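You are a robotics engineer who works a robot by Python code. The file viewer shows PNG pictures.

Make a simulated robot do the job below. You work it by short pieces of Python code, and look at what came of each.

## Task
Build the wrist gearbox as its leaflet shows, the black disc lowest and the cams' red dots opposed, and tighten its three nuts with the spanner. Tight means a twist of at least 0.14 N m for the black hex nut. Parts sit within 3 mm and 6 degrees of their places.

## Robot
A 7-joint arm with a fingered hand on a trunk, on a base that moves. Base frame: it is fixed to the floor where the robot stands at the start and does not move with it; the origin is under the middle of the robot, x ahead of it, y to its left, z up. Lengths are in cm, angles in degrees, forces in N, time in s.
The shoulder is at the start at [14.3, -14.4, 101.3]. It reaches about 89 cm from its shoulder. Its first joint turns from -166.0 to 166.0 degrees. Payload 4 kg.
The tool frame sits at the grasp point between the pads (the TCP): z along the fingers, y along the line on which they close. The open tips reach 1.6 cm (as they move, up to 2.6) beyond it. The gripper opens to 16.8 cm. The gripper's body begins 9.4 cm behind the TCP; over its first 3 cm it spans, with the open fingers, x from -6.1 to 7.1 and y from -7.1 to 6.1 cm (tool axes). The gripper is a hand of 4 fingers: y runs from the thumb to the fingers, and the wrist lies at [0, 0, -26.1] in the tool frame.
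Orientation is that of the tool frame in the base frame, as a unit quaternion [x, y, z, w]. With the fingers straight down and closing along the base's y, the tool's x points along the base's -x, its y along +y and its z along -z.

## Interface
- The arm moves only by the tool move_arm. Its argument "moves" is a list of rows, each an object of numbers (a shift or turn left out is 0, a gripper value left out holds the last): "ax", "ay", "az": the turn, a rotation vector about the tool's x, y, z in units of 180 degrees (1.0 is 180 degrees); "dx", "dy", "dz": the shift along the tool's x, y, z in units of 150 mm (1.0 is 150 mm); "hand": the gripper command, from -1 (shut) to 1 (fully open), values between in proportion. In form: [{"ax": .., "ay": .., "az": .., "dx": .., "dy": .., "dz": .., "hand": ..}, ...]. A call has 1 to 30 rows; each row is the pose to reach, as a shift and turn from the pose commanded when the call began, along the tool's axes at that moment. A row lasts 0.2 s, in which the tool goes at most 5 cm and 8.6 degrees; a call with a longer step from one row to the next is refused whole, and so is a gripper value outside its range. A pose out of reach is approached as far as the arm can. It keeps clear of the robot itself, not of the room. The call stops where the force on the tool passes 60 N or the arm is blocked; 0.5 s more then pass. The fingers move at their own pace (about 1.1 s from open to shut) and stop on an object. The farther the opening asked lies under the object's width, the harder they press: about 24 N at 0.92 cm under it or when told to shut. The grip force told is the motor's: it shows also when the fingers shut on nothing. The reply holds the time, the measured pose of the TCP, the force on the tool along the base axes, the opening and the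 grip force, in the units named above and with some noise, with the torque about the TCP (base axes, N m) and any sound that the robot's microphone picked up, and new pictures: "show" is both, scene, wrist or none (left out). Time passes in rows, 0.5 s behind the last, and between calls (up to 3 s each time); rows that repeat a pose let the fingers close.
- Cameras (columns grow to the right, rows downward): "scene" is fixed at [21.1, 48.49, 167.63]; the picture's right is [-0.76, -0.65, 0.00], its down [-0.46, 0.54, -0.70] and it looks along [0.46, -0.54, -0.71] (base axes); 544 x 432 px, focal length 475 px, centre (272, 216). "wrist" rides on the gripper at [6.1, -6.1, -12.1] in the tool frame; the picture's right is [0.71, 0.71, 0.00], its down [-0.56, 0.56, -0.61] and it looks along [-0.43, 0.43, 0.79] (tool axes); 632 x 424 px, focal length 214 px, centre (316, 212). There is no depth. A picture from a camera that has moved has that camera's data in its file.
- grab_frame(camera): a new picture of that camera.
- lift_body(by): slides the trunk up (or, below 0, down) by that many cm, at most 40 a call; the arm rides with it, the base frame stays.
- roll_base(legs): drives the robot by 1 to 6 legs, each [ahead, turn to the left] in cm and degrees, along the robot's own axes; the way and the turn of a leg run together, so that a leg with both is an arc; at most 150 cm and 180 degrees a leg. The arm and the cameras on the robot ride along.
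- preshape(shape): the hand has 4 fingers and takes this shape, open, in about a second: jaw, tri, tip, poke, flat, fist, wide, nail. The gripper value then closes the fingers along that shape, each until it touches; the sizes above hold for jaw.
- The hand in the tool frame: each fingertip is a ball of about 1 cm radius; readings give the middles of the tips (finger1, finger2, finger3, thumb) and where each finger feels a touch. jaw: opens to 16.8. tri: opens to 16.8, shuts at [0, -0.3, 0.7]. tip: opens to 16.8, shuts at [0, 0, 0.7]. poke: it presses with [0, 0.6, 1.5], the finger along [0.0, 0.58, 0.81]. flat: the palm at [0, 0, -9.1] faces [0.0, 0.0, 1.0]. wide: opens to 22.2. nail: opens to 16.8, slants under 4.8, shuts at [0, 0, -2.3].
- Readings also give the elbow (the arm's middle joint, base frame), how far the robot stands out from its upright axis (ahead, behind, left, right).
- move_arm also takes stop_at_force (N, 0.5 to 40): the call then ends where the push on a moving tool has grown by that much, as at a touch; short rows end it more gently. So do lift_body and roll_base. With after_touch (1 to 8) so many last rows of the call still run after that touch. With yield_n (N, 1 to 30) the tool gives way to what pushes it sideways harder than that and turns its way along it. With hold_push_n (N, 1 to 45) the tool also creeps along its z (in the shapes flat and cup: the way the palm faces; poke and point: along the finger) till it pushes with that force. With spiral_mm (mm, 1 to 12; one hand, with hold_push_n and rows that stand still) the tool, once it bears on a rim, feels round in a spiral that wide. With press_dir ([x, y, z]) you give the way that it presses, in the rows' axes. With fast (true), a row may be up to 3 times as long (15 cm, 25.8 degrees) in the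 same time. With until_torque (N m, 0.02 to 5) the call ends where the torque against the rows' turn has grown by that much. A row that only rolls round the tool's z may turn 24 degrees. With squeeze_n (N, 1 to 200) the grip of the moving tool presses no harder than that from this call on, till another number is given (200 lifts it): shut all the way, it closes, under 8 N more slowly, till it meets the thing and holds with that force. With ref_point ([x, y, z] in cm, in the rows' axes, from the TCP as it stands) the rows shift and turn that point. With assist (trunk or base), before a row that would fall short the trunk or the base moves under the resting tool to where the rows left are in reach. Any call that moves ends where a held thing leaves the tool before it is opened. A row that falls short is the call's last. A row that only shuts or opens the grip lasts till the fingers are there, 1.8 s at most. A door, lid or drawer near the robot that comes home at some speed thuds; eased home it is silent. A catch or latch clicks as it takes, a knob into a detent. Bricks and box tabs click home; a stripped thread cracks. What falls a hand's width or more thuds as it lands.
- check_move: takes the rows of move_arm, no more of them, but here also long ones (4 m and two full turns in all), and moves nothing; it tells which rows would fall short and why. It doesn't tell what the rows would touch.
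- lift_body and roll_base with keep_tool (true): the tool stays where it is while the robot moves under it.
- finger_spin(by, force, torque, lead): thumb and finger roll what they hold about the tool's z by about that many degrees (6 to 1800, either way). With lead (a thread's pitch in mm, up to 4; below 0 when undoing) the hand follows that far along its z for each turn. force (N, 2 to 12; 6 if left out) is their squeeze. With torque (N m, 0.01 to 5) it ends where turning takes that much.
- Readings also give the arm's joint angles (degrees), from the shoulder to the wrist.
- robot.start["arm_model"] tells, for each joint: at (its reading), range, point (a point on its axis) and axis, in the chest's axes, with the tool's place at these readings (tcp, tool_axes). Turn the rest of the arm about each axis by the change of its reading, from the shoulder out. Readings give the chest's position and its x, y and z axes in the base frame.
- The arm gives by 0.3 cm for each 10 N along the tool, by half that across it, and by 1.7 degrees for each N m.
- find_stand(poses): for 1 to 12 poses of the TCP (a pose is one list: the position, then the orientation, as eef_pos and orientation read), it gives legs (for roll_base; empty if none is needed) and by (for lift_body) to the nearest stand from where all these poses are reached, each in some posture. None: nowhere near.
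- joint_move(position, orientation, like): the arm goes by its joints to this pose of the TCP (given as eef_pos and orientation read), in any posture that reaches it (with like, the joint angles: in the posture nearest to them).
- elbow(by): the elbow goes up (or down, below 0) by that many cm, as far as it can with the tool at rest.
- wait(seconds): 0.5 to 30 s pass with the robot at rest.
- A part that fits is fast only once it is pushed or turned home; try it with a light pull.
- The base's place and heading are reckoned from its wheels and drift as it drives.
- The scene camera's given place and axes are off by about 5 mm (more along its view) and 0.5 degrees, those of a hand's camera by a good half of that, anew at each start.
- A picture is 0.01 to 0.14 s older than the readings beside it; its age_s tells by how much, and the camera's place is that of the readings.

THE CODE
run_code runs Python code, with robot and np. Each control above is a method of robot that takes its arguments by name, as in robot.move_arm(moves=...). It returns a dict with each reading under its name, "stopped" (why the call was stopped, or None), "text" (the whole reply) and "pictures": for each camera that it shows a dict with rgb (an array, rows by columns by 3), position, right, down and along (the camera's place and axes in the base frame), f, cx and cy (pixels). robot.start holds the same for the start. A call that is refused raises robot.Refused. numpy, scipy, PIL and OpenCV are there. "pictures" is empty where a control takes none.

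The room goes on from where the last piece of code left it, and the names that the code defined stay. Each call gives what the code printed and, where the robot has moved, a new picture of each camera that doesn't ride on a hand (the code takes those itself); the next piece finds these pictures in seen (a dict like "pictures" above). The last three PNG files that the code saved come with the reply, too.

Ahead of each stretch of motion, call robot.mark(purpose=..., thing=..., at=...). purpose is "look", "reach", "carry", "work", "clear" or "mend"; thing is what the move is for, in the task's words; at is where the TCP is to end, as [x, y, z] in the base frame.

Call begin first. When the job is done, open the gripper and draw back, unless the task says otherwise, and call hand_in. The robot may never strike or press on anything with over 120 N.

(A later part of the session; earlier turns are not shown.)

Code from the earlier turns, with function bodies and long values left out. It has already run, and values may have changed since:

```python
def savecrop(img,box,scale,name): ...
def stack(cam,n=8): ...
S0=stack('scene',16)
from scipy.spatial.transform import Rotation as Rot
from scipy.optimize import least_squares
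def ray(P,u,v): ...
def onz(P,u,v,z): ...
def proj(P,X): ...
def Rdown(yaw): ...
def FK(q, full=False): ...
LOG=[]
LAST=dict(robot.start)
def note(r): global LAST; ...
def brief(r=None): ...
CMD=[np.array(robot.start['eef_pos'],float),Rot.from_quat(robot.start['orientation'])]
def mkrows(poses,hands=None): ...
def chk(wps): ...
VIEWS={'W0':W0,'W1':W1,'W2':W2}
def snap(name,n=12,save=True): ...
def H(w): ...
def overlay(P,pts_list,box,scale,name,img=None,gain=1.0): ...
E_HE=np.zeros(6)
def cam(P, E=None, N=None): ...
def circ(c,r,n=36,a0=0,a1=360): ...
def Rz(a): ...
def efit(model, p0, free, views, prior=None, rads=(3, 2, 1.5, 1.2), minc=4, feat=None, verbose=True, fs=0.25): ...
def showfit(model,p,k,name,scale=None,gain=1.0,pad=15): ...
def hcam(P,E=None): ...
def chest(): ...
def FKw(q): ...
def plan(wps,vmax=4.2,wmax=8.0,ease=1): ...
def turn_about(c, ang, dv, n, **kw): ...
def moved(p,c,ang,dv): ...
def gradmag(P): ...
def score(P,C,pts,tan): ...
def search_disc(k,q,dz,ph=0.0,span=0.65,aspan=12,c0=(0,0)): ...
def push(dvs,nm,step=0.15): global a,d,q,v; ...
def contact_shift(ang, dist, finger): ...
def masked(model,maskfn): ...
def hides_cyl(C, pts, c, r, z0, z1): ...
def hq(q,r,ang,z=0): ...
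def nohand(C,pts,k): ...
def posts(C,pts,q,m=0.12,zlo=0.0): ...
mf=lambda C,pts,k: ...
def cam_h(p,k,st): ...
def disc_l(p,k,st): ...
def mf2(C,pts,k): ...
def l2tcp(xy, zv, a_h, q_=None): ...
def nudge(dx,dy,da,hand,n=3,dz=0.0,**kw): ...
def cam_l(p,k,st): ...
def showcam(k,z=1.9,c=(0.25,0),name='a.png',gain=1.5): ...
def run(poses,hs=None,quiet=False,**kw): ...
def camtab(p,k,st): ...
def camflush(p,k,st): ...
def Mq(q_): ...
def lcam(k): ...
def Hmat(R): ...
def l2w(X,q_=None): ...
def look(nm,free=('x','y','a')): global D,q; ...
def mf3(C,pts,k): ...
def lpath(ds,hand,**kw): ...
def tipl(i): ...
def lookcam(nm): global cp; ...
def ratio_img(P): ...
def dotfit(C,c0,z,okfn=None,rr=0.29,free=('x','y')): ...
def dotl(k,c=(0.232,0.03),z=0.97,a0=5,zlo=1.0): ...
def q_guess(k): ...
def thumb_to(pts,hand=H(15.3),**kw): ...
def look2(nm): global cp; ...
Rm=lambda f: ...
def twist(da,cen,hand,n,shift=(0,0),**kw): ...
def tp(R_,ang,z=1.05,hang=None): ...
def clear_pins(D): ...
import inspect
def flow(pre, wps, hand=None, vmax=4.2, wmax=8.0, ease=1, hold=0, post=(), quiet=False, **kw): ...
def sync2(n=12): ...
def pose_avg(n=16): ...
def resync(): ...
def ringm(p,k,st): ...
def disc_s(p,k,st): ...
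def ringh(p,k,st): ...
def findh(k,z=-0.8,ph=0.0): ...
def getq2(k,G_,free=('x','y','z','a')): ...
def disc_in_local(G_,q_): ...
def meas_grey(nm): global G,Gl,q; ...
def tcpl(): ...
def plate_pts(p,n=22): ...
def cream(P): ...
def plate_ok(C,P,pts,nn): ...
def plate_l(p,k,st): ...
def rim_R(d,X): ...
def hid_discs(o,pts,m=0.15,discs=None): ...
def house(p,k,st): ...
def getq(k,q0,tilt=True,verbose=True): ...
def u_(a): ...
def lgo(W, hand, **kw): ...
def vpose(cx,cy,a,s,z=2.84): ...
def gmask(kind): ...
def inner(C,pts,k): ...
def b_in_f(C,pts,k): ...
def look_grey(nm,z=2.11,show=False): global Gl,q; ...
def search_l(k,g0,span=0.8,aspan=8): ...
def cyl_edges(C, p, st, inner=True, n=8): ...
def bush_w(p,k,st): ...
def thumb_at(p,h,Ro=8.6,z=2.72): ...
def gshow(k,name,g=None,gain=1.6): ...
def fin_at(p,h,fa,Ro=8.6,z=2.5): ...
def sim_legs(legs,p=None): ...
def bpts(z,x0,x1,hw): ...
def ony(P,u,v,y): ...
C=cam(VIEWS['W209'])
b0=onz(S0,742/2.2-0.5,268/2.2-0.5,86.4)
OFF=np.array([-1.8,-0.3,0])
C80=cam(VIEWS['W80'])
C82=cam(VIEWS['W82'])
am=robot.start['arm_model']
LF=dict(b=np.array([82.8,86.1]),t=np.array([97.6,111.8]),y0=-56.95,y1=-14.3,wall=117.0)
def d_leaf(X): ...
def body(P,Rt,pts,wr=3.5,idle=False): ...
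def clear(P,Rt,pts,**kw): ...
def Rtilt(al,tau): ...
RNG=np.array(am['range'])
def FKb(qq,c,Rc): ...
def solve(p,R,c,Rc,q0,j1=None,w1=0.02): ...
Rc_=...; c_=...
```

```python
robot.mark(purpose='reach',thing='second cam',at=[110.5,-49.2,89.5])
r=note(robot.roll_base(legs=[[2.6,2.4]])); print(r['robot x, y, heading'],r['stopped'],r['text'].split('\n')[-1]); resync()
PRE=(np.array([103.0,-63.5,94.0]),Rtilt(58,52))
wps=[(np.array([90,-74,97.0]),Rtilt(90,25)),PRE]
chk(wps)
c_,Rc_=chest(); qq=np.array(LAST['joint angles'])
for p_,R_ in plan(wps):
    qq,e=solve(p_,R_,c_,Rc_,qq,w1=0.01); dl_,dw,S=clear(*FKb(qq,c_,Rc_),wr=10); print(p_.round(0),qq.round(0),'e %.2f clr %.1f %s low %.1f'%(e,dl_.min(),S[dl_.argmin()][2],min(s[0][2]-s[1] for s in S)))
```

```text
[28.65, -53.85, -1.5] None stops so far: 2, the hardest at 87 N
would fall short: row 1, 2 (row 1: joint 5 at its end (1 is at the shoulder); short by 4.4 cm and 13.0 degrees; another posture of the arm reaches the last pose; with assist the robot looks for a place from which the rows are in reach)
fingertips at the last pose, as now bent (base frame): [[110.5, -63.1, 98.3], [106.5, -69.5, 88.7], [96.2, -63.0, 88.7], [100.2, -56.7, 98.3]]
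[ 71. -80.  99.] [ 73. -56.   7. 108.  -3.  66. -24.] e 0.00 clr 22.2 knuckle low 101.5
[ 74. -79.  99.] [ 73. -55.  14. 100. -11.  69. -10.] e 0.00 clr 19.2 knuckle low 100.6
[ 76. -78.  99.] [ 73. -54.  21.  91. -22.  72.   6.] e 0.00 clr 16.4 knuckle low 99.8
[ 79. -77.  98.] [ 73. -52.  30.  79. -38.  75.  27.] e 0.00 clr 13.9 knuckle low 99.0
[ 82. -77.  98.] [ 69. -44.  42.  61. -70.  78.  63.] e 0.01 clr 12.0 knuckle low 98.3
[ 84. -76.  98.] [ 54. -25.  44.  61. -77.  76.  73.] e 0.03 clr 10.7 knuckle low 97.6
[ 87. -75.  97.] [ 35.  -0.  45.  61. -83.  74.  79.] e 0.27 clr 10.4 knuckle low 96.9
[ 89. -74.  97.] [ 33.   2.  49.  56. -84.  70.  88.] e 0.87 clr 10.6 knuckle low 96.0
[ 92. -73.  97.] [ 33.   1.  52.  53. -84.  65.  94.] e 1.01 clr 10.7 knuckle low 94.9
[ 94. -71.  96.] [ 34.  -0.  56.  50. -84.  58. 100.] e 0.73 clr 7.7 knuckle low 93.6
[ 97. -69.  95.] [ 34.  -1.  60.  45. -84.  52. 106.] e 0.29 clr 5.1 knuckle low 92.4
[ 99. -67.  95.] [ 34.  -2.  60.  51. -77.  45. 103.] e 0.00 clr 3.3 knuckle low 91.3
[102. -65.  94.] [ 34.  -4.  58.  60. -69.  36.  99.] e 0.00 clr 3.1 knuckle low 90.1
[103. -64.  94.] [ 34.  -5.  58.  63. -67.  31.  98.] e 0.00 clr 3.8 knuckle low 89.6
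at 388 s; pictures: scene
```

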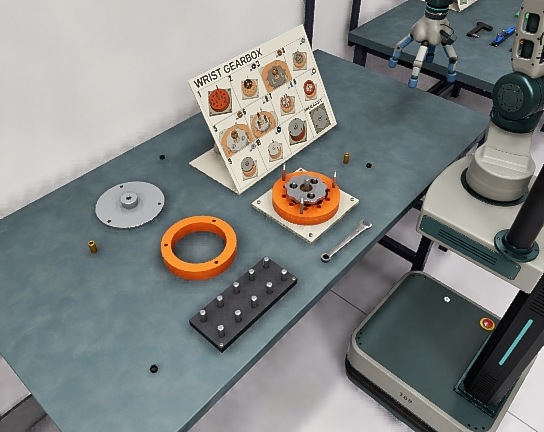

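```python
def Rty(al,tau,yaw): return Rot.from_rotvec(np.radians(tau)*np.array([np.sin(np.radians(al)),-np.cos(np.radians(al)),0]))*Rdown(yaw)
def preview(wps,wr=10,idle=False,every=1,**kw):
    c_,Rc_=chest(); qq=np.array(LAST['joint angles'])
    for i,(p_,R_) in enumerate(plan(wps,**kw)):
        qq,e=solve(p_,R_,c_,Rc_,qq,w1=0.01); dl_,dw,S=clear(*FKb(qq,c_,Rc_),wr=wr,idle=idle)
        if i%every==0: print(p_.round(1),qq.round(0),'e %.2f clr %.1f %s wall %.1f low %.1f'%(e,dl_.min(),S[dl_.argmin()][2],dw.min(),min(s[0][2]-s[1] for s in S)))
PRE=(np.array([103.5,-63.0,93.5]),Rtilt(58,52))
wps=[(np.array([86,-78,98.0]),Rty(10,26,-112)),(np.array([98,-71,96.0]),Rty(36,45,-148)),PRE]
chk(wps); preview(wps,wr=7)
```

```text
every row is in reach
fingertips at the last pose, as now bent (base frame): [[111.0, -62.6, 97.8], [107.0, -69.0, 88.2], [96.7, -62.5, 88.2], [100.7, -56.2, 97.8]]
[ 71.4 -80.   99.2] [ 73. -55.   4. 111.  -4.  63. -25.] e 0.00 clr 23.2 knuckle wall 36.3 low 101.4
[ 74.3 -79.6  99. ] [ 73. -54.   7. 109. -10.  59. -15.] e 0.00 clr 20.7 knuckle wall 33.7 low 100.6
[ 77.1 -79.2  98.7] [ 73. -53.   9. 107. -13.  54.  -7.] e 0.00 clr 18.4 knuckle wall 31.3 low 99.7
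[ 80.  -78.8  98.5] [ 73. -54.  11. 106. -15.  48.   1.] e 0.00 clr 16.4 knuckle wall 28.9 low 98.8
[ 82.8 -78.4  98.3] [ 73. -54.  13. 105. -16.  43.   7.] e 0.00 clr 14.6 knuckle wall 26.8 low 98.0
[ 85.5 -77.9  98. ] [ 73. -55.  16. 104. -16.  38.  15.] e 0.00 clr 13.3 knuckle wall 24.7 low 97.4
[ 87.7 -77.   97.7] [ 73. -55.  20. 100. -20.  36.  23.] e 0.00 clr 12.3 knuckle wall 23.0 low 97.1
[ 89.7 -75.9  97.4] [ 73. -54.  24.  96. -25.  35.  31.] e 0.00 clr 11.7 knuckle wall 21.5 low 96.1
[ 91.6 -74.7  97.1] [ 73. -53.  29.  91. -30.  33.  40.] e 0.00 clr 11.4 knuckle wall 20.0 low 94.9
[ 93.5 -73.6  96.7] [ 73. -53.  33.  87. -34.  31.  48.] e 0.00 clr 10.9 knuckle wall 18.5 low 93.9
[ 95.5 -72.5  96.4] [ 73. -53.  37.  83. -37.  29.  56.] e 0.00 clr 9.1 knuckle wall 17.2 low 92.9
[ 97.4 -71.3  96.1] [ 73. -53.  42.  79. -40.  26.  64.] e 0.00 clr 7.6 knuckle wall 15.5 low 92.0
[ 98.9 -69.7  95.6] [ 73. -54.  48.  71. -44.  27.  74.] e 0.00 clr 6.3 knuckle wall 13.5 low 91.3
[100.2 -67.8  95. ] [ 73. -55.  56.  57. -51.  31.  87.] e 0.00 clr 5.2 knuckle wall 11.6 low 90.9
[101.5 -65.9  94.4] [ 72. -54.  73.  26. -64.  38. 110.] e 0.00 clr 4.8 knuckle wall 9.7 low 90.5
[102.8 -64.   93.8] [ 62. -43.  75.  27. -68.  36. 116.] e 0.01 clr 5.2 knuckle wall 7.9 low 90.2
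[103.5 -63.   93.5] [ 56. -36.  76.  27. -71.  35. 120.] e 0.01 clr 5.6 knuckle wall 7.0 low 90.0
at 388 s; pictures: scene
```

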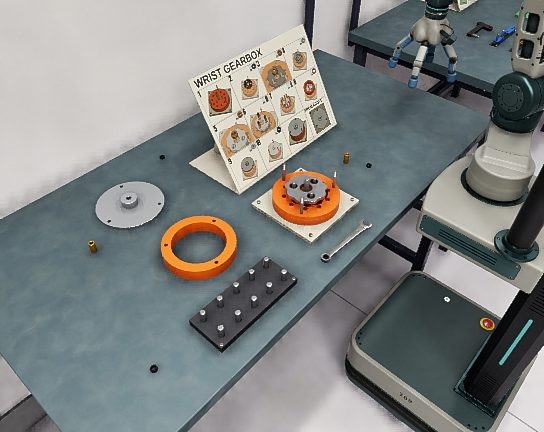

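```python
r=flow([],wps,hand=H(7.5),squeeze_n=200,ease=2)
def status(wr=6,idle=False):
    P_,Rt_,pts=FKw(LAST['joint angles']); dl_,dw,S=clear(P_,Rt_,pts,wr=wr,idle=idle)
    print('clr %.1f %s wall %.1f low %.1f trunk'%(dl_.min(),S[dl_.argmin()][2],dw.min(),min(s[0][2]-s[1] for s in S)),LAST['trunk travel left (down, up)'],'cmd err',(np.array(LAST['eef_pos'])-CMD[0]).round(2),np.degrees((CMD[1].inv()*Rot.from_quat(LAST['orientation'])).as_rotvec()).round(1))
status(); snap('W210',n=16);
```

```text
t 391.9 pos [103.43, -63.22, 93.55] yaw -153.9 tilt 52.1 F [0.3, 0.7, 1.2] T [-0.01, 0.0, -0.02] w 7.47 ff 0.0 stop None q [37.8, -11.6, 60.1, 59.1, -65.9, 30.5, 100.8]
    joints allow a turn about the tool's z of: [70.0, -300.0]
    stops so far: 2, the hardest at 87 N
clr 6.2 knuckle wall 7.4 low 90.4 trunk [-56.7, 2.3] cmd err [-0.07 -0.22  0.05] [0.  0.1 0.3]
W210 cam in tool [  6.16  -6.16 -11.88] by cmd [  6.13  -6.01 -12.1 ] tips [[4.7, 0.02, 0.63], [-0.01, 4.68, 0.65], [-4.75, 0.03, 0.67], [-0.04, -4.72, 0.72]]
at 392 s; pictures: scene, wrist.png
```

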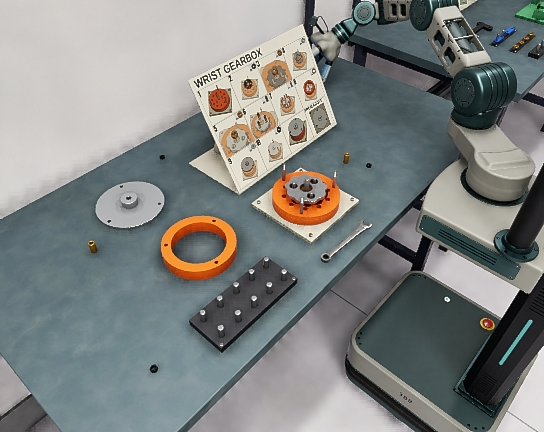

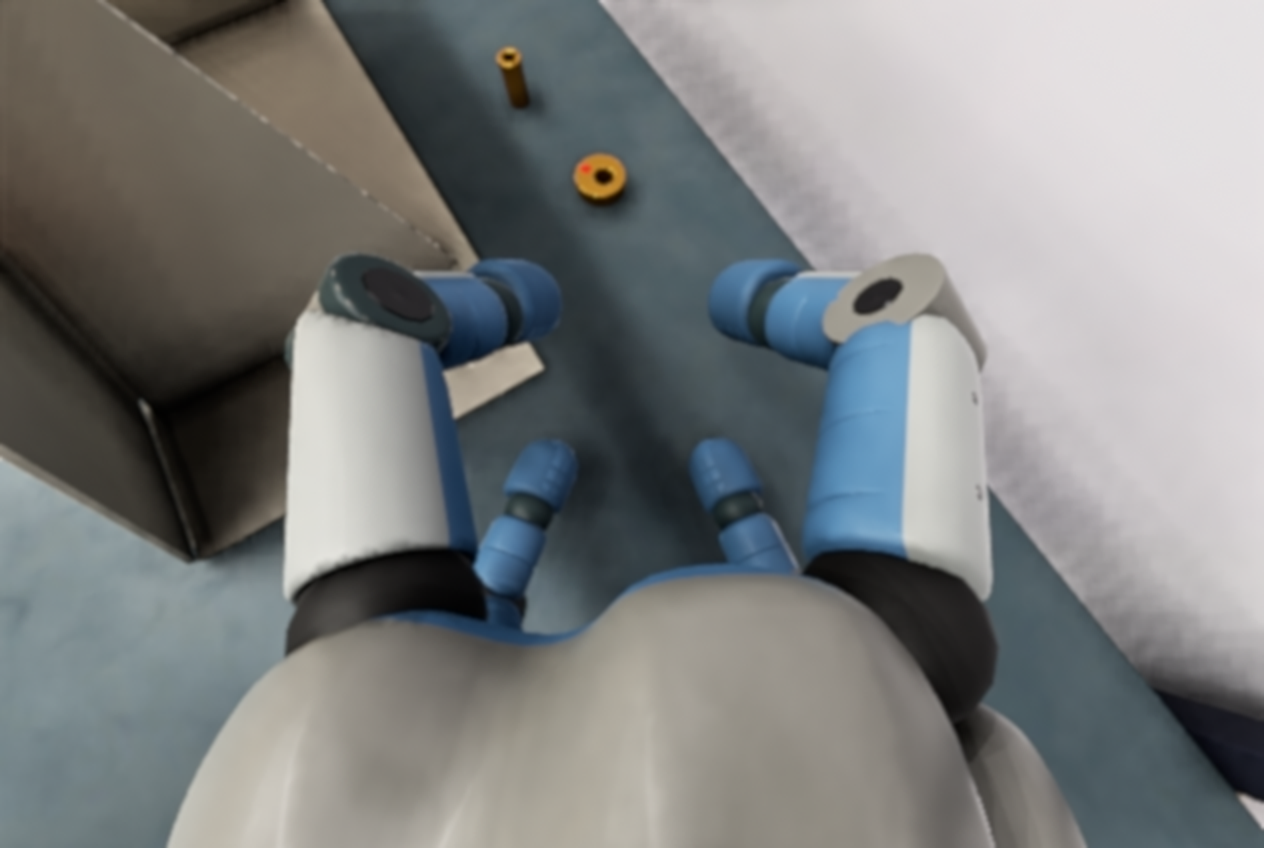

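```python
C=cam(VIEWS['W210'])
f1=onz(C,458/2,262/2,86.3); f2=onz(C,160/2,412/2,86.3); f3=onz(C,178/2,45/2,86.3); print('fin foot',f1.round(1),f2.round(1),'2nd fin',f3.round(1))
print('fin slope',[ony(C,u/2,v/2,f1[1]-0.1).round(1) for u,v in [(300,142),(105,2)]])
print('plate corner',onz(C,545/2,370/2,86.3).round(1),'leaflet foot',onz(C,190/2,561/2,86.1).round(1),'edge',ony(C,1,460/2,-56.9).round(1))
print('back edge',onz(C,600/2,1,85.95).round(1),onz(C,810/2,265/2,85.95).round(1),onz(C,1150/2,690/2,85.95).round(1))
def camw(p,k,st):
    C=cam(VIEWS[k]); c=np.array([p['x'],p['y'],p['z']])
    pts,tan,nn=circ((0,0,0),p['r'],48); h=circ(Rz(p['a'])@np.array([-p['e'],0,0]),p['rh'],24); dt=circ(Rz(p['a'])@np.array([p['rd'],0,0]),p['rr'],16)
    if st is None:
        v=C['position']-(pts+c); v/=np.linalg.norm(v,axis=1)[:,None]; st=(nn*v).sum(1)>0
    pts=pts.copy(); pts[st,2]-=p['th']
    return C,np.vstack([pts,h[0],dt[0]])+c,np.vstack([tan,h[1],dt[1]]),np.ones(88,bool),st
cc=onz(C,300,88,86.95); dd=onz(C,293,84,86.95); print(cc,dd)
CM=dict(x=cc[0],y=cc[1],z=86.95,a=np.degrees(np.arctan2(*(dd-cc)[1::-1])),r=1.5,e=0.26,rh=0.56,rd=0.955,rr=0.29,th=1.0)
CM=efit(camw,CM,['x','y','a'],['W210'],minc=4,rads=(3,2,1.5))
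bb=onz(C,254.5,28.5,88.62); BS=efit(bush_w,dict(x=bb[0],y=bb[1],z=88.62,r=0.66,ri=0.39,h=2.67),['x','y'],['W210'],minc=3,rads=(3,2,1.5))
print('bush foot',onz(C,259.5,50,85.95))
overlay(C,[proj(C,camw(CM,'W210',None)[1]),proj(C,bush_w(BS,'W210',None)[1])],(220,10,340,120),8,'a.png');
```

```text
fin foot [100.9 -48.7  86.3] [ 83.7 -48.4  86.3] 2nd fin [ 92.5 -23.9  86.3]
fin slope [array([ 98.5, -48.8,  95.3]), array([ 97.1, -48.8, 100. ])]
plate corner [101.8 -57.1  86.3] leaflet foot [ 82.5 -56.4  86.1] edge [ 89.1 -56.9  97.3]
back edge [118.6 -35.2  86. ] [118.  -59.6  86. ] [117.4 -85.1  86. ]
[110.53 -48.59  86.95] [110.13 -47.66  86.95]
x=110.557(0.009) y=-48.407(0.009) a=121.176(1.219) | n [82] rms 0.31
x=109.655(0.010) y=-39.754(0.012) | n [54] rms 0.30
bush foot [109.63 -39.8   85.95]
at 392 s; pictures: a.png
```

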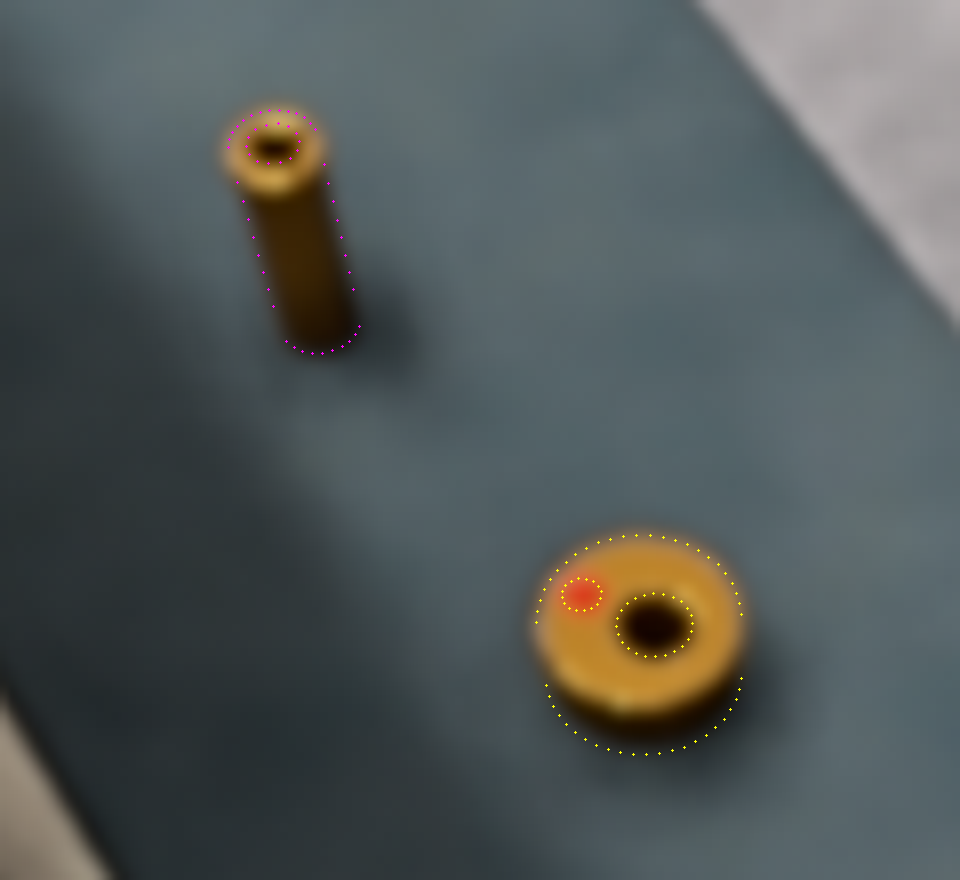

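```python
LF['wall']=118.2
FIN=np.array([[83.5,86.3],[100.9,86.3],[95.1,107.4]])
def d_fin(X):
    X=np.atleast_2d(X); p=X[:,[0,2]]; dd=[];ins=np.ones(len(X),bool)
    for i in range(3):
        a_,b_=FIN[i],FIN[(i+1)%3]; e=b_-a_; v=p-a_; s=np.clip(v@e/(e@e),0,1); dd.append(np.linalg.norm(v-s[:,None]*e,axis=1)); ins&=(e[0]*v[:,1]-e[1]*v[:,0])>0
    return np.hypot(np.where(ins,0,np.min(dd,0)),X[:,1]+48.6)-0.2
def body(P,Rt,pts,wr=3.5,idle=False):
    S=[]
    for f in np.linspace(0,1,7): S.append((pts[3]*(1-f)+pts[4]*f,4.8,'forearm'))
    S+=[(pts[4],5.8,'j5'),((pts[4]+pts[5])/2,5.0,'link5'),(pts[5],5.0,'j6'),(pts[6],3.8,'j7'),(P+Rt@[0,0,-15.5],3.8,'wrist'),(P+Rt@[0,0,-12.0],4.8,'palm'),(P+Rt@[6.1,-6.1,-12.6],2.2,'cam')]
    for i,a_ in enumerate((0,90,180,270)):
        d=u_(a_); S.append((P+Rt@(d*4.1+[0,0,-11]),2.3,'lobe'))
        if idle and i in (0,2): S+=[(P+Rt@(d*12.4+[0,0,-1.3]),1.1,'idle'),(P+Rt@(d*9+[0,0,-5.2]),1.4,'idle')]
        else: S+=[(P+Rt@(d*(wr*0.27+4.6)+[0,0,-3.6]),1.4,'knuckle')]
    return S
def clear(P,Rt,pts,**kw):
    S=body(P,Rt,pts,**kw); X=np.array([s[0] for s in S]); r_=np.array([s[1] for s in S])
    return np.minimum(d_leaf(X),d_fin(X))-r_,LF['wall']-X[:,0]-r_,S
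def low_mid(r_): return np.array([-r_/2,r_/2,0.68])
def low_pose(xy,h,R,r_): return (np.array([xy[0],xy[1],85.95+h])-R.apply(low_mid(r_)),R)
resync(); Rc2=Rtilt(60,52)
P1=low_pose((110.55,-48.45),3.0,Rc2,3.3); P2=low_pose((110.55,-48.45),1.1,Rc2,3.3)
preview([P1,P2],wr=5.4); chk([P1,P2])
robot.mark(purpose='reach',thing='second cam',at=[float(x) for x in P2[0]])
r=flow([],[P1],hand=H(5.4),vmax=3.2,ease=2); status(); snap('W211',n=16);
```

```text
[104.3 -61.4  93.3] [ 38. -14.  61.  59. -64.  30. 101.] e 0.00 clr 7.8 lobe wall 8.9 low 90.7
[106.  -58.   92.7] [ 38. -19.  63.  54. -62.  29. 104.] e 0.00 clr 6.4 lobe wall 7.3 low 90.2
[107.7 -54.6  92.2] [ 38. -23.  67.  47. -60.  29. 108.] e 0.00 clr 5.5 knuckle wall 5.6 low 89.7
[109.3 -51.1  91.7] [ 38. -27.  78.  26. -63.  33. 119.] e 0.00 clr 4.3 knuckle wall 3.9 low 89.2
[110.6 -48.5  90.4] [ 31. -22.  80.  24. -61.  32. 119.] e 0.01 clr 3.0 knuckle wall 2.6 low 87.8
[111.  -47.7  89.3] [ 28. -19.  82.  24. -61.  32. 118.] e 0.01 clr 2.7 knuckle wall 2.2 low 86.7
every row is in reach
fingertips at the last pose, as now bent (base frame): [[115.2, -46.9, 91.4], [113.2, -50.5, 86.2], [107.4, -47.2, 86.2], [109.4, -43.6, 91.4]]
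t 393.9 pos [110.9, -47.6, 91.15] yaw -151.3 tilt 51.8 F [0.5, 0.7, -0.3] T [0.06, -0.02, -0.01] w 5.27 ff 0.0 stop None q [19.8, -8.0, 72.2, 38.7, -60.6, 30.0, 111.7]
    joints allow a turn about the tool's z of: [60.0, -300.0]
    stops so far: 2, the hardest at 87 N
clr 3.0 knuckle wall 2.1 low 88.6 trunk [-56.7, 2.3] cmd err [-0.1   0.07 -0.06] [ 0.1 -0.3 -0.3]
W211 cam in tool [  6.05  -6.17 -11.95] by cmd [  5.97  -6.25 -11.88] tips [[3.58, 0.03, 0.77], [-0.01, 3.6, 0.68], [-3.62, 0.0, 0.61], [-0.01, -3.57, 0.63]]
at 394 s; pictures: scene, wrist.png
```

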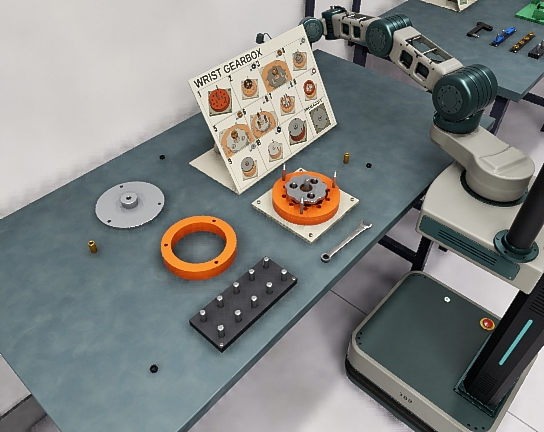

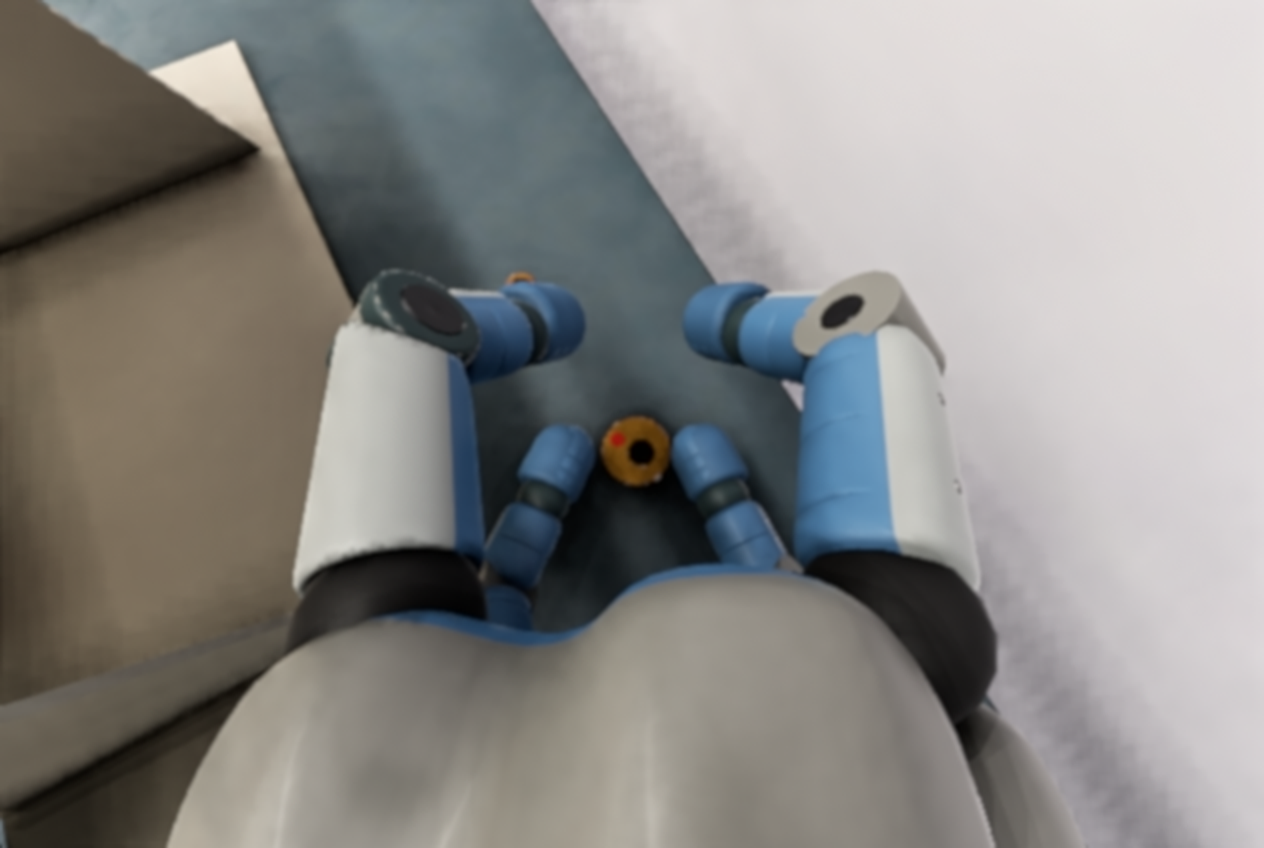

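```python
import inspect
brief(); print(LAST['text'])
print(CM)
P=snap('W212',12)
S=stack('scene',6); savecrop(S['rgb'],(0,0,544,432),2,'scene.png')
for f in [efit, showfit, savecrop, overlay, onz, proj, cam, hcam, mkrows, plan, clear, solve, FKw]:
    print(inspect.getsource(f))
```

```text
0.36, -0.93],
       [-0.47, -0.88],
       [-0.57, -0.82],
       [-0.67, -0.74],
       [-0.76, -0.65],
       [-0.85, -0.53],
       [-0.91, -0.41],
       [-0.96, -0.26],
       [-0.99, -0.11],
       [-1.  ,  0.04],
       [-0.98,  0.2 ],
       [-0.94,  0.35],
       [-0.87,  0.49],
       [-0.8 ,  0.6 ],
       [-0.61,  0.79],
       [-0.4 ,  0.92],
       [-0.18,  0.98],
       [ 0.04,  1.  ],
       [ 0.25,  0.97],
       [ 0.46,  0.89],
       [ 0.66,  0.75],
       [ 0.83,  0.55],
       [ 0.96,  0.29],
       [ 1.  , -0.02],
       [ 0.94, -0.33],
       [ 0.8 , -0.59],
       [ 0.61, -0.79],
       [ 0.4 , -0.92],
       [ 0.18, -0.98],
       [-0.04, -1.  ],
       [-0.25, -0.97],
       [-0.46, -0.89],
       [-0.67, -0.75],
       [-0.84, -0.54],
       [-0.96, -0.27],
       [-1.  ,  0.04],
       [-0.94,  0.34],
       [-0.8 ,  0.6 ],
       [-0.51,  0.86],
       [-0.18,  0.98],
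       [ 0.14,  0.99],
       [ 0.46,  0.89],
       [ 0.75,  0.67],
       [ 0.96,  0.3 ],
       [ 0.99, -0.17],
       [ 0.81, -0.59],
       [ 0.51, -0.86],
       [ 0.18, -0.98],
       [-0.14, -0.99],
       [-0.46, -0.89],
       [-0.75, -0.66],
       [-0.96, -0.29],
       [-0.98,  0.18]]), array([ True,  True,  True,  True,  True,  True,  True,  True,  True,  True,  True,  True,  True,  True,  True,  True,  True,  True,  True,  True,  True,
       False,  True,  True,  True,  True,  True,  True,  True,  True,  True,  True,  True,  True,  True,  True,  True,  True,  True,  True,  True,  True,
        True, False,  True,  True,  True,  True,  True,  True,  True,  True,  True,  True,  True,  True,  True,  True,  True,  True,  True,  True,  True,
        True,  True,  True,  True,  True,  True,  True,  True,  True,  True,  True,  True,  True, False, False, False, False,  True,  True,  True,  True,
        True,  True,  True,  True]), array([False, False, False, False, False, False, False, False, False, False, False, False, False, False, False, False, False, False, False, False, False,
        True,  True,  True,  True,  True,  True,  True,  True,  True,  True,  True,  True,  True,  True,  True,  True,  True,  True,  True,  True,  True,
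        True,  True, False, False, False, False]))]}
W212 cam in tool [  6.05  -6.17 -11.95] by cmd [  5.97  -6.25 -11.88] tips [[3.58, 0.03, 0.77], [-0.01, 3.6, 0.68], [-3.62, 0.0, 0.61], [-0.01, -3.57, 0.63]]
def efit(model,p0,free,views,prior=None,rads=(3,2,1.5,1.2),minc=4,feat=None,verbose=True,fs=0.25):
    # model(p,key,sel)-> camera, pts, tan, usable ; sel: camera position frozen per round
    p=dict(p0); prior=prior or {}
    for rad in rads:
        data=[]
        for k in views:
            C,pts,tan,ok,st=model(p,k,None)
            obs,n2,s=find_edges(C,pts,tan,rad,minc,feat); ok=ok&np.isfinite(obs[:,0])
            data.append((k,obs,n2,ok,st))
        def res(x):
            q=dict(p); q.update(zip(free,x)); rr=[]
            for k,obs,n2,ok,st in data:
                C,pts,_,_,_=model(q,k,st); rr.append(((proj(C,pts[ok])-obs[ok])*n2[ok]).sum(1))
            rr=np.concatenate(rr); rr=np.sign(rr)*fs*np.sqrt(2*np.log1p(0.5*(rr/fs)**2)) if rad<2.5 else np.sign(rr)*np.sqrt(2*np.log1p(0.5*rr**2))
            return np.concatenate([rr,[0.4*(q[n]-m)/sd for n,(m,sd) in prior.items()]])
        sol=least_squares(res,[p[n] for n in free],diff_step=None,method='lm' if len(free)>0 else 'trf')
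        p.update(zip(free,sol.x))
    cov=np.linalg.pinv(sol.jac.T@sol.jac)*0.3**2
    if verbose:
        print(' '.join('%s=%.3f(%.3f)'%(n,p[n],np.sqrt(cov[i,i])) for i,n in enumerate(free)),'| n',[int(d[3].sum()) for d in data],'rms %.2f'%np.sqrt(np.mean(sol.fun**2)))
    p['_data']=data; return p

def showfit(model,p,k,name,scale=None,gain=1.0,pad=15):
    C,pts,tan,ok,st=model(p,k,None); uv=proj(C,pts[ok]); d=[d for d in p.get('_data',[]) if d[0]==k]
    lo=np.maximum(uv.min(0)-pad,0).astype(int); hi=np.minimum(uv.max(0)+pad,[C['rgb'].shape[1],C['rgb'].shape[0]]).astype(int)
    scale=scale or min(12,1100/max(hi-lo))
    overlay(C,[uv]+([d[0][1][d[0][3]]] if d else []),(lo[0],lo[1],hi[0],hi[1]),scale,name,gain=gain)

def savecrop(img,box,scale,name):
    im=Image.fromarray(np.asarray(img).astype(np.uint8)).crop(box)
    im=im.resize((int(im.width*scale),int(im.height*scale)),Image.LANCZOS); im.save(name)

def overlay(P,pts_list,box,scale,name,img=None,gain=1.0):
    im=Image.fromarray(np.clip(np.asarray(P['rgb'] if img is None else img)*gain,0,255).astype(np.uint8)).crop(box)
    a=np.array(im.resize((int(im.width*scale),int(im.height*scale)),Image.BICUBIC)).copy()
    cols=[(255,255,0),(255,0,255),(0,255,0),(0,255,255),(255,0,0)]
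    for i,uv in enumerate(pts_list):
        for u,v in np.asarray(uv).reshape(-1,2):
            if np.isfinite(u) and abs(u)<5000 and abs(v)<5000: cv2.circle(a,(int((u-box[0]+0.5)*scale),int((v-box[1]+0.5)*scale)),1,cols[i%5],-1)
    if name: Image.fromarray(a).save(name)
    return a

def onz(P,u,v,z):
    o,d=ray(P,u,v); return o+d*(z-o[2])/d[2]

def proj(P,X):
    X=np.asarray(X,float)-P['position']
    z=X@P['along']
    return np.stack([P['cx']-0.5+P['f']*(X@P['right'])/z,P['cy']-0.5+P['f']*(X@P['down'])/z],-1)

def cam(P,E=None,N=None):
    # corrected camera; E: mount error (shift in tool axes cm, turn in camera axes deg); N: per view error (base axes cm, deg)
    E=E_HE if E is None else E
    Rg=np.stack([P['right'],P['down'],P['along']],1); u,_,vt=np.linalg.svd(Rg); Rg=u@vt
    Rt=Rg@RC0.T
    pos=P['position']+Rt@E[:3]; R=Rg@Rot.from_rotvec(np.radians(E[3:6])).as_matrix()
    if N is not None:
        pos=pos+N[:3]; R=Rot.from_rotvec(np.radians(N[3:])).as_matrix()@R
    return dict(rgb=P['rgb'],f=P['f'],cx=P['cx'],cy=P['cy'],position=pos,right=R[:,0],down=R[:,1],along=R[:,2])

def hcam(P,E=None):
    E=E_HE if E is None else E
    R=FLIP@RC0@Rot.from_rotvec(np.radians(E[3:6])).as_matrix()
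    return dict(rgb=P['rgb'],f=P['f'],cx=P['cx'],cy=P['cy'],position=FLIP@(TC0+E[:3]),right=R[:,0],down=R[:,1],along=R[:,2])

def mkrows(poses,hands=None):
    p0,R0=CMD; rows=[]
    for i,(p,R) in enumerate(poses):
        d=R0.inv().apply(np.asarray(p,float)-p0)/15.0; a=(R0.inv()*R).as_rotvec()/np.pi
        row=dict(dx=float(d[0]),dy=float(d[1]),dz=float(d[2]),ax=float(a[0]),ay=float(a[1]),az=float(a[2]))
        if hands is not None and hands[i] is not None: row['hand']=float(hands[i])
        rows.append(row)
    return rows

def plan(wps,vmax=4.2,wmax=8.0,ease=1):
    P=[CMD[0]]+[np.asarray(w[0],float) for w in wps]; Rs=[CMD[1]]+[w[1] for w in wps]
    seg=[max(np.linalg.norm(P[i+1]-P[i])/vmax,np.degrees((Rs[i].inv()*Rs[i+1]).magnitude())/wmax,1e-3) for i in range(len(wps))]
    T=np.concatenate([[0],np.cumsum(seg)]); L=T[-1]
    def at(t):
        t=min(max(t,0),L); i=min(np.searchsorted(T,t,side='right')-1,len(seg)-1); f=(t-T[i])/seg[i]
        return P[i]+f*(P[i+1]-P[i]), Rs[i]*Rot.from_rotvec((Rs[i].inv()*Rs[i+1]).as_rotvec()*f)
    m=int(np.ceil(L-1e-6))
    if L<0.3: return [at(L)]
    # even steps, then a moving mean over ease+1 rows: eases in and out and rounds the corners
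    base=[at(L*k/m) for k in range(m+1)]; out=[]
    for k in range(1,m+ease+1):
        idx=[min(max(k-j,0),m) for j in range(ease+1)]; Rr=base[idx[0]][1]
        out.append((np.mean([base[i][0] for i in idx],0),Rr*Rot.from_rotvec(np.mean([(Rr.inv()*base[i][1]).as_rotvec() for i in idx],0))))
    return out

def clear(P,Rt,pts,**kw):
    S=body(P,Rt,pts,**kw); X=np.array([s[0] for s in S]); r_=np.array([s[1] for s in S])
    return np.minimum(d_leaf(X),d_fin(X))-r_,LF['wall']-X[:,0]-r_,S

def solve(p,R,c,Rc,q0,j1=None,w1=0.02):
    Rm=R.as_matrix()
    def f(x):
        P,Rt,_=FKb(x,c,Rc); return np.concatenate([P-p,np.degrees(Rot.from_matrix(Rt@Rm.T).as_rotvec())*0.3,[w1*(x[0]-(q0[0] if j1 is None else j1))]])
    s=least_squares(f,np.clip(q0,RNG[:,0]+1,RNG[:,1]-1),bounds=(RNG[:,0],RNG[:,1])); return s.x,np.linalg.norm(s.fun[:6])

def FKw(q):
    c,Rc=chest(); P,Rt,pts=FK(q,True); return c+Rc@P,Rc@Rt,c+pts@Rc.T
at 394 s; pictures: wrist.png, scene.png
```

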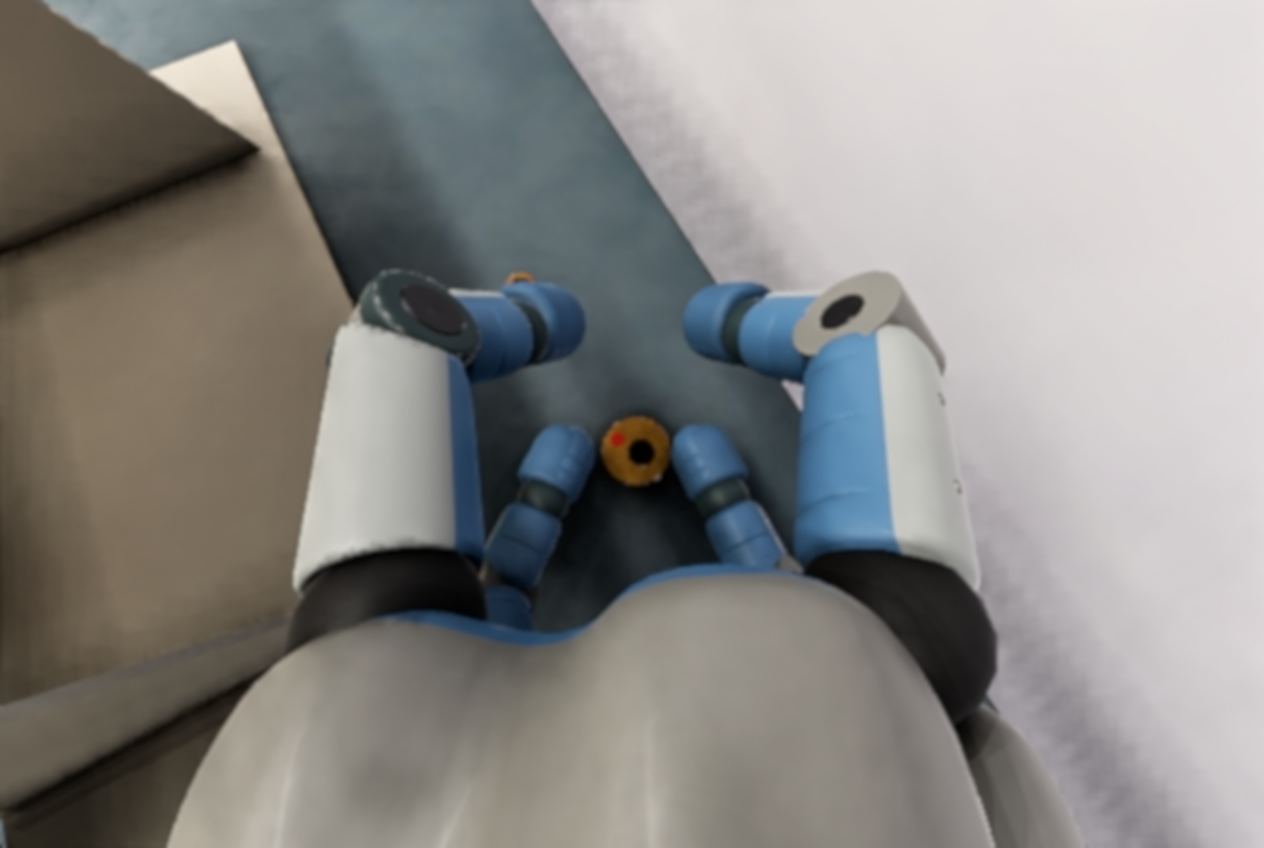

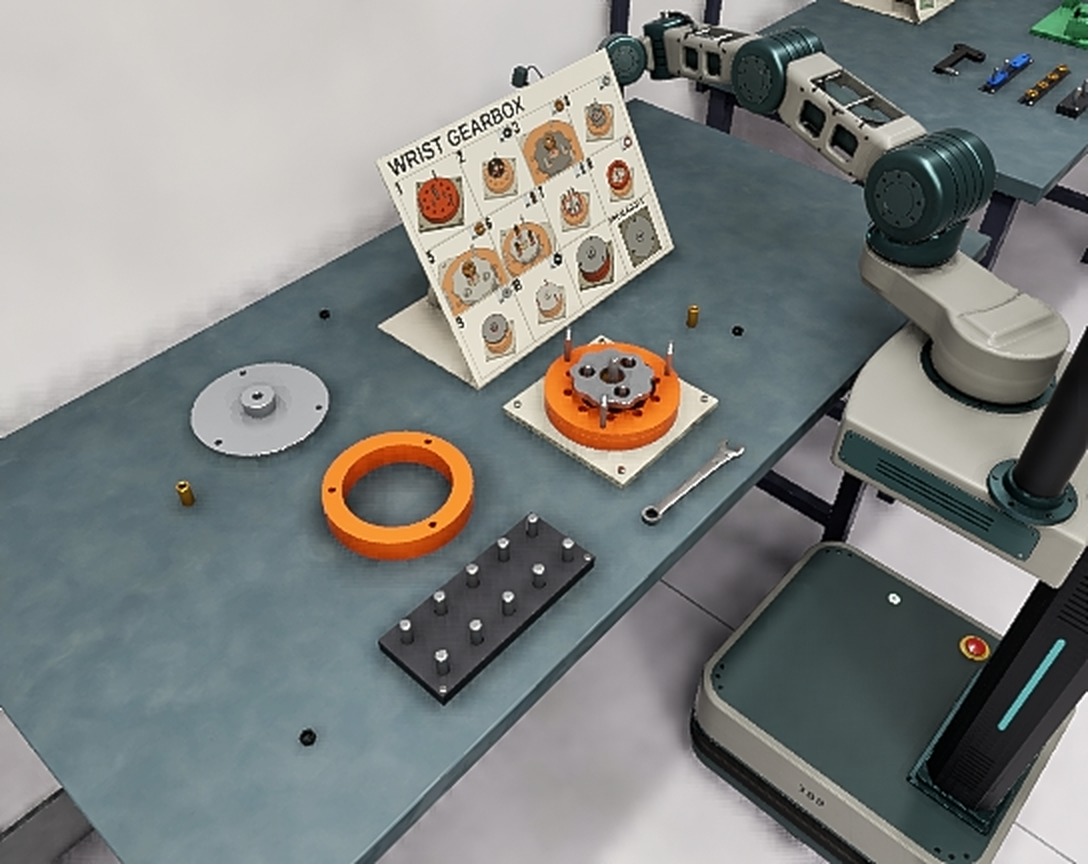

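```python
print({k:(round(float(v),3) if np.isscalar(v) else None) for k,v in CM.items() if k!='_data'})
p=dict(CM); p.pop('_data',None)
p=efit(camw,p,['x','y','a'],['W211','W212'])
showfit(camw,p,'W212','fit.png')
print({k:round(float(v),3) for k,v in p.items() if k!='_data'})
print(LAST['text'])
print('CMD',CMD[0],CMD[1].as_quat())
R=Rot.from_quat(LAST['orientation']); pt=np.array(LAST['eef_pos'])
print([ (pt+R.apply(t)).round(2) for t in LAST['fingertips']])
P2=low_pose((110.55,-48.45),1.1,Rc2,3.3); print(P2[0])
print([ (P2[0]+Rc2.apply(t)).round(2) for t in LAST['fingertips']])
```

```text
{'x': 110.557, 'y': -48.407, 'z': 86.95, 'a': 121.176, 'r': 1.5, 'e': 0.26, 'rh': 0.56, 'rd': 0.955, 'rr': 0.29, 'th': 1.0}
x=110.716(0.004) y=-48.226(0.004) a=122.095(0.461) | n [86, 86] rms 0.24
{'x': 110.716, 'y': -48.226, 'z': 86.95, 'a': 122.095, 'r': 1.5, 'e': 0.26, 'rh': 0.56, 'rd': 0.955, 'rr': 0.29, 'th': 1.0}
t: 393.9
eef_pos: [110.9, -47.6, 91.15]
orientation: [0.891, 0.121, 0.265, -0.347]
ft_force: [0.5, 0.7, -0.3]
ft_torque: [0.06, -0.02, -0.01]
grip_width: 5.27
finger_force: 0.0
shape: jaw
fingertips: [[3.58, 0.03, 0.77], [-0.01, 3.6, 0.68], [-3.62, 0.0, 0.61], [-0.01, -3.57, 0.63]]
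joint angles: [19.8, -8.0, 72.2, 38.7, -60.6, 30.0, 111.7]
elbow: [75.57, -66.28, 113.09]
joints allow a turn about the tool's z of: [60.0, -300.0]
trunk travel left (down, up): [-56.7, 2.3]
robot x, y, heading: [28.65, -53.85, -1.5]
stands out: [87.9, 26.0, 26.7, 26.7]
chest position: [28.66, -53.77, 108.28]
chest axes: [[0.9996, -0.0282, 0.0], [0.0282, 0.9996, 0.0001], [0.0, -0.0001, 1.0]]
stops so far: 2, the hardest at 87 N
CMD [111.   -47.67  91.21] [ 0.89  0.12  0.27 -0.35]
[array([114.18, -46.98,  92.65]), array([112.6 , -49.76,  88.73]), array([108.13, -47.3 ,  88.76]), array([109.71, -44.57,  92.74])]
[111.   -47.67  89.31]
[array([114.29, -47.08,  90.81]), array([112.68, -49.84,  86.88]), array([108.24, -47.34,  86.91]), array([109.83, -44.63,  90.9 ])]
at 394 s; pictures: fit.png
```

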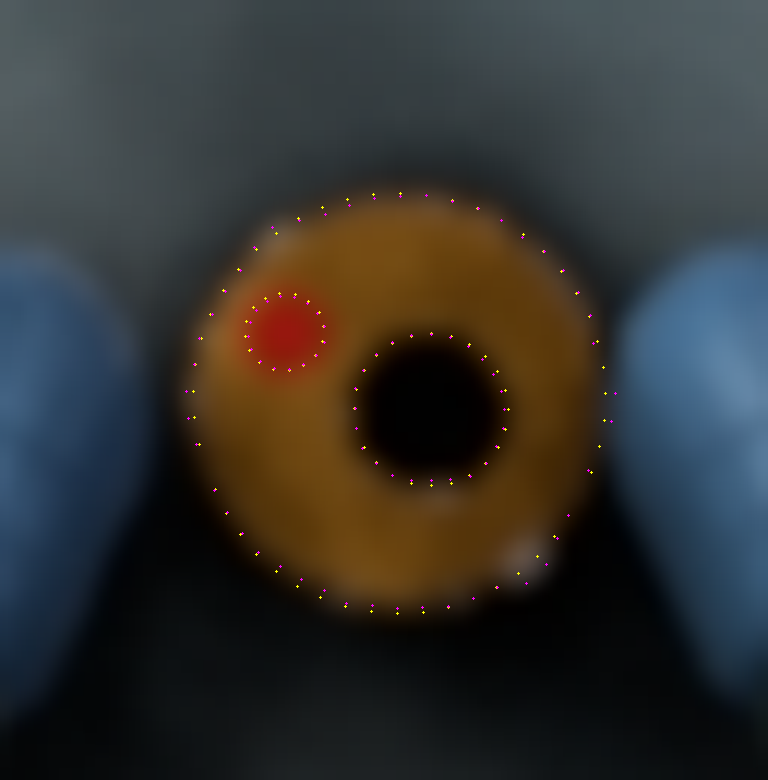

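```python
p2=efit(camw,{k:v for k,v in p.items() if k!='_data'},['x','y','z','a'],['W212'])
for k in ['W211','W212']:
    C=cam(VIEWS[k]); print(k,C['position'],C['along'])
pa,Ra,_=pose_avg(12); print(pa,Ra.as_quat(),np.degrees((CMD[1].inv()*Ra).as_rotvec()))
tips=np.array(LAST['fingertips'])
for pp in (p,p2):
    c=np.array([pp['x'],pp['y'],pp['z']]); m=pa+Ra.apply((tips[1]+tips[2])/2); print('cam - mid of lower tips',(c-m).round(2), Rz(-60)@(c-m))
```

```text
x=110.734(0.008) y=-48.195(0.011) z=86.770(0.060) a=122.161(0.629) | n [84] rms 0.21
W211 [108.81 -51.07 105.33] [ 0.12  0.21 -0.97]
W212 [108.81 -51.07 105.33] [ 0.12  0.21 -0.97]
[110.91 -47.47  91.07] [ 0.89  0.12  0.27 -0.35] [-0.02 -0.29 -0.35]
cam - mid of lower tips [ 0.35  0.17 -1.71] [ 0.32 -0.21 -1.71]
cam - mid of lower tips [ 0.36  0.2  -1.89] [ 0.36 -0.21 -1.89]
at 394 s; pictures: none, as the robot has not moved
```

```python
P=VIEWS['W212']; C=cam(P); print(E_HE)
pts=[]
for t in tips:
    c=pa+Ra.apply(t); d=c-C['position']; d/=np.linalg.norm(d); a=np.cross(d,[0,0,1.]); a/=np.linalg.norm(a); b=np.cross(d,a)
    th=np.linspace(0,2*np.pi,40); pts.append(proj(C,c+0.92*(np.outer(np.cos(th),a)+np.outer(np.sin(th),b))))
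overlay(C,pts,(240,120,400,280),6,'ov.png',gain=1.3);
```

```text
[0. 0. 0. 0. 0. 0.]
at 394 s; pictures: ov.png
```

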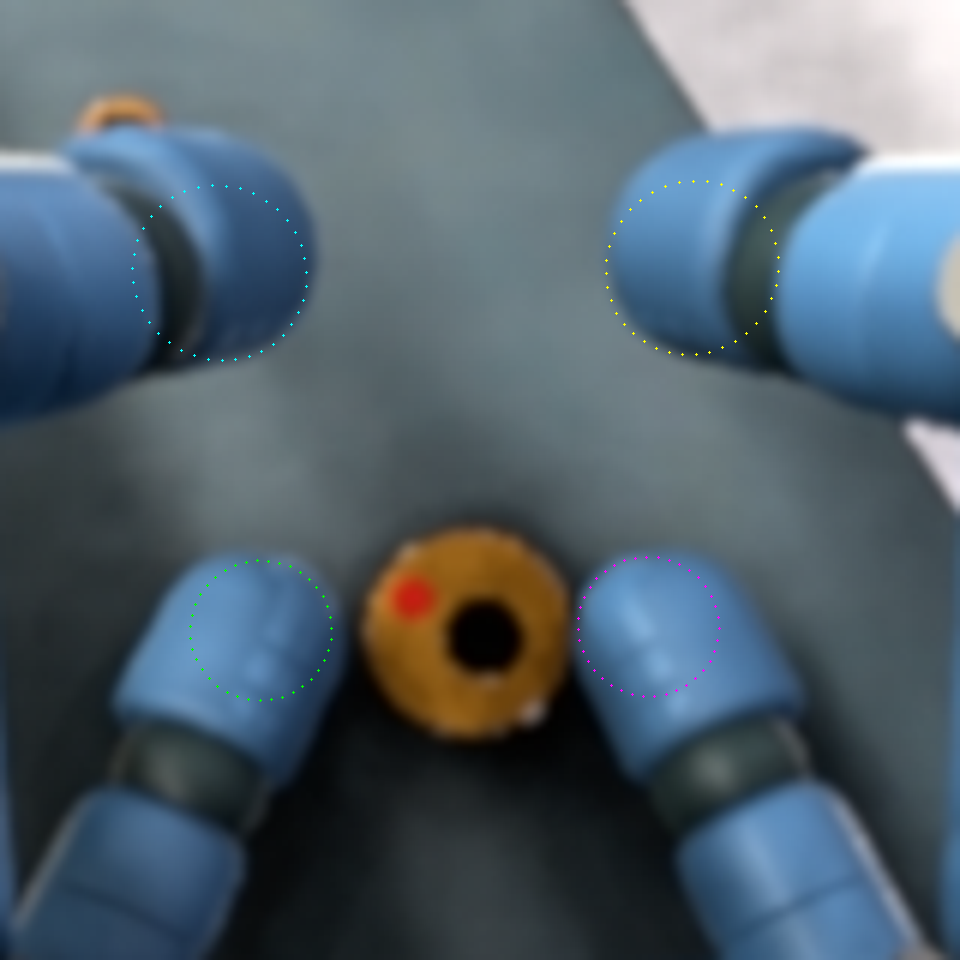

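```python
p0=CMD[0].copy(); d=Rz(60)@np.array([0.40,-0.12,0])
robot.mark(purpose='reach',thing='second cam',at=[float(p0[0]+d[0]),float(p0[1]+d[1]),89.2])
poses=[(p0+d*f+[0,0,-dz],Rc2) for f,dz in [(0.5,0.3),(1,0.7),(1,1.1),(1,1.35),(1,1.5)]]
poses+=[(p0+d+[0,0,-1.5-0.1*i],Rc2) for i in range(1,10)]
r=run(poses,None,stop_at_force=3)
R=Rot.from_quat(LAST['orientation']); pt=np.array(LAST['eef_pos']); print([(pt+R.apply(t)).round(2) for t in LAST['fingertips']])
P=snap('W213',10); savecrop(P['rgb'],(240,120,400,280),6,'crop.png')
```

```text
t 396.4 pos [111.29, -47.37, 89.49] yaw -151.3 tilt 51.8 F [-0.5, -0.9, 2.3] T [-0.01, 0.04, -0.01] w 5.19 ff 0.1 stop stopped in row 10: the force on the tool changed by as much as was asked; the commanded pose now lies on the row's line, as far along as the tool got q [17.3, -5.1, 76.3, 34.1, -61.2, 30.3, 112.0]
    touch: [-, [-0.66, 3.81, 1.85], [-3.63, 0.57, 1.69], -]
    joints allow a turn about the tool's z of: [60.0, -290.0]
    stops so far: 2, the hardest at 87 N
    stopped in row 10: the force on the tool changed by as much as was asked; the commanded pose now lies on the row's line, as far along as the tool got
   tips [[3.69, 0.02, 0.7], [-0.01, 3.6, 0.68], [-3.64, 0.08, 0.68], [-0.01, -3.57, 0.63]]
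[array([114.63, -46.79,  91.1 ]), array([112.99, -49.53,  87.07]), array([108.56, -47.08,  87.  ]), array([110.1 , -44.34,  91.08])]
W213 cam in tool [  6.08  -6.19 -12.  ] by cmd [  6.08  -6.19 -12.  ] tips [[3.69, 0.02, 0.7], [-0.01, 3.6, 0.68], [-3.64, 0.08, 0.68], [-0.01, -3.57, 0.63]]
at 396 s; pictures: scene, wrist.png, crop.png
```

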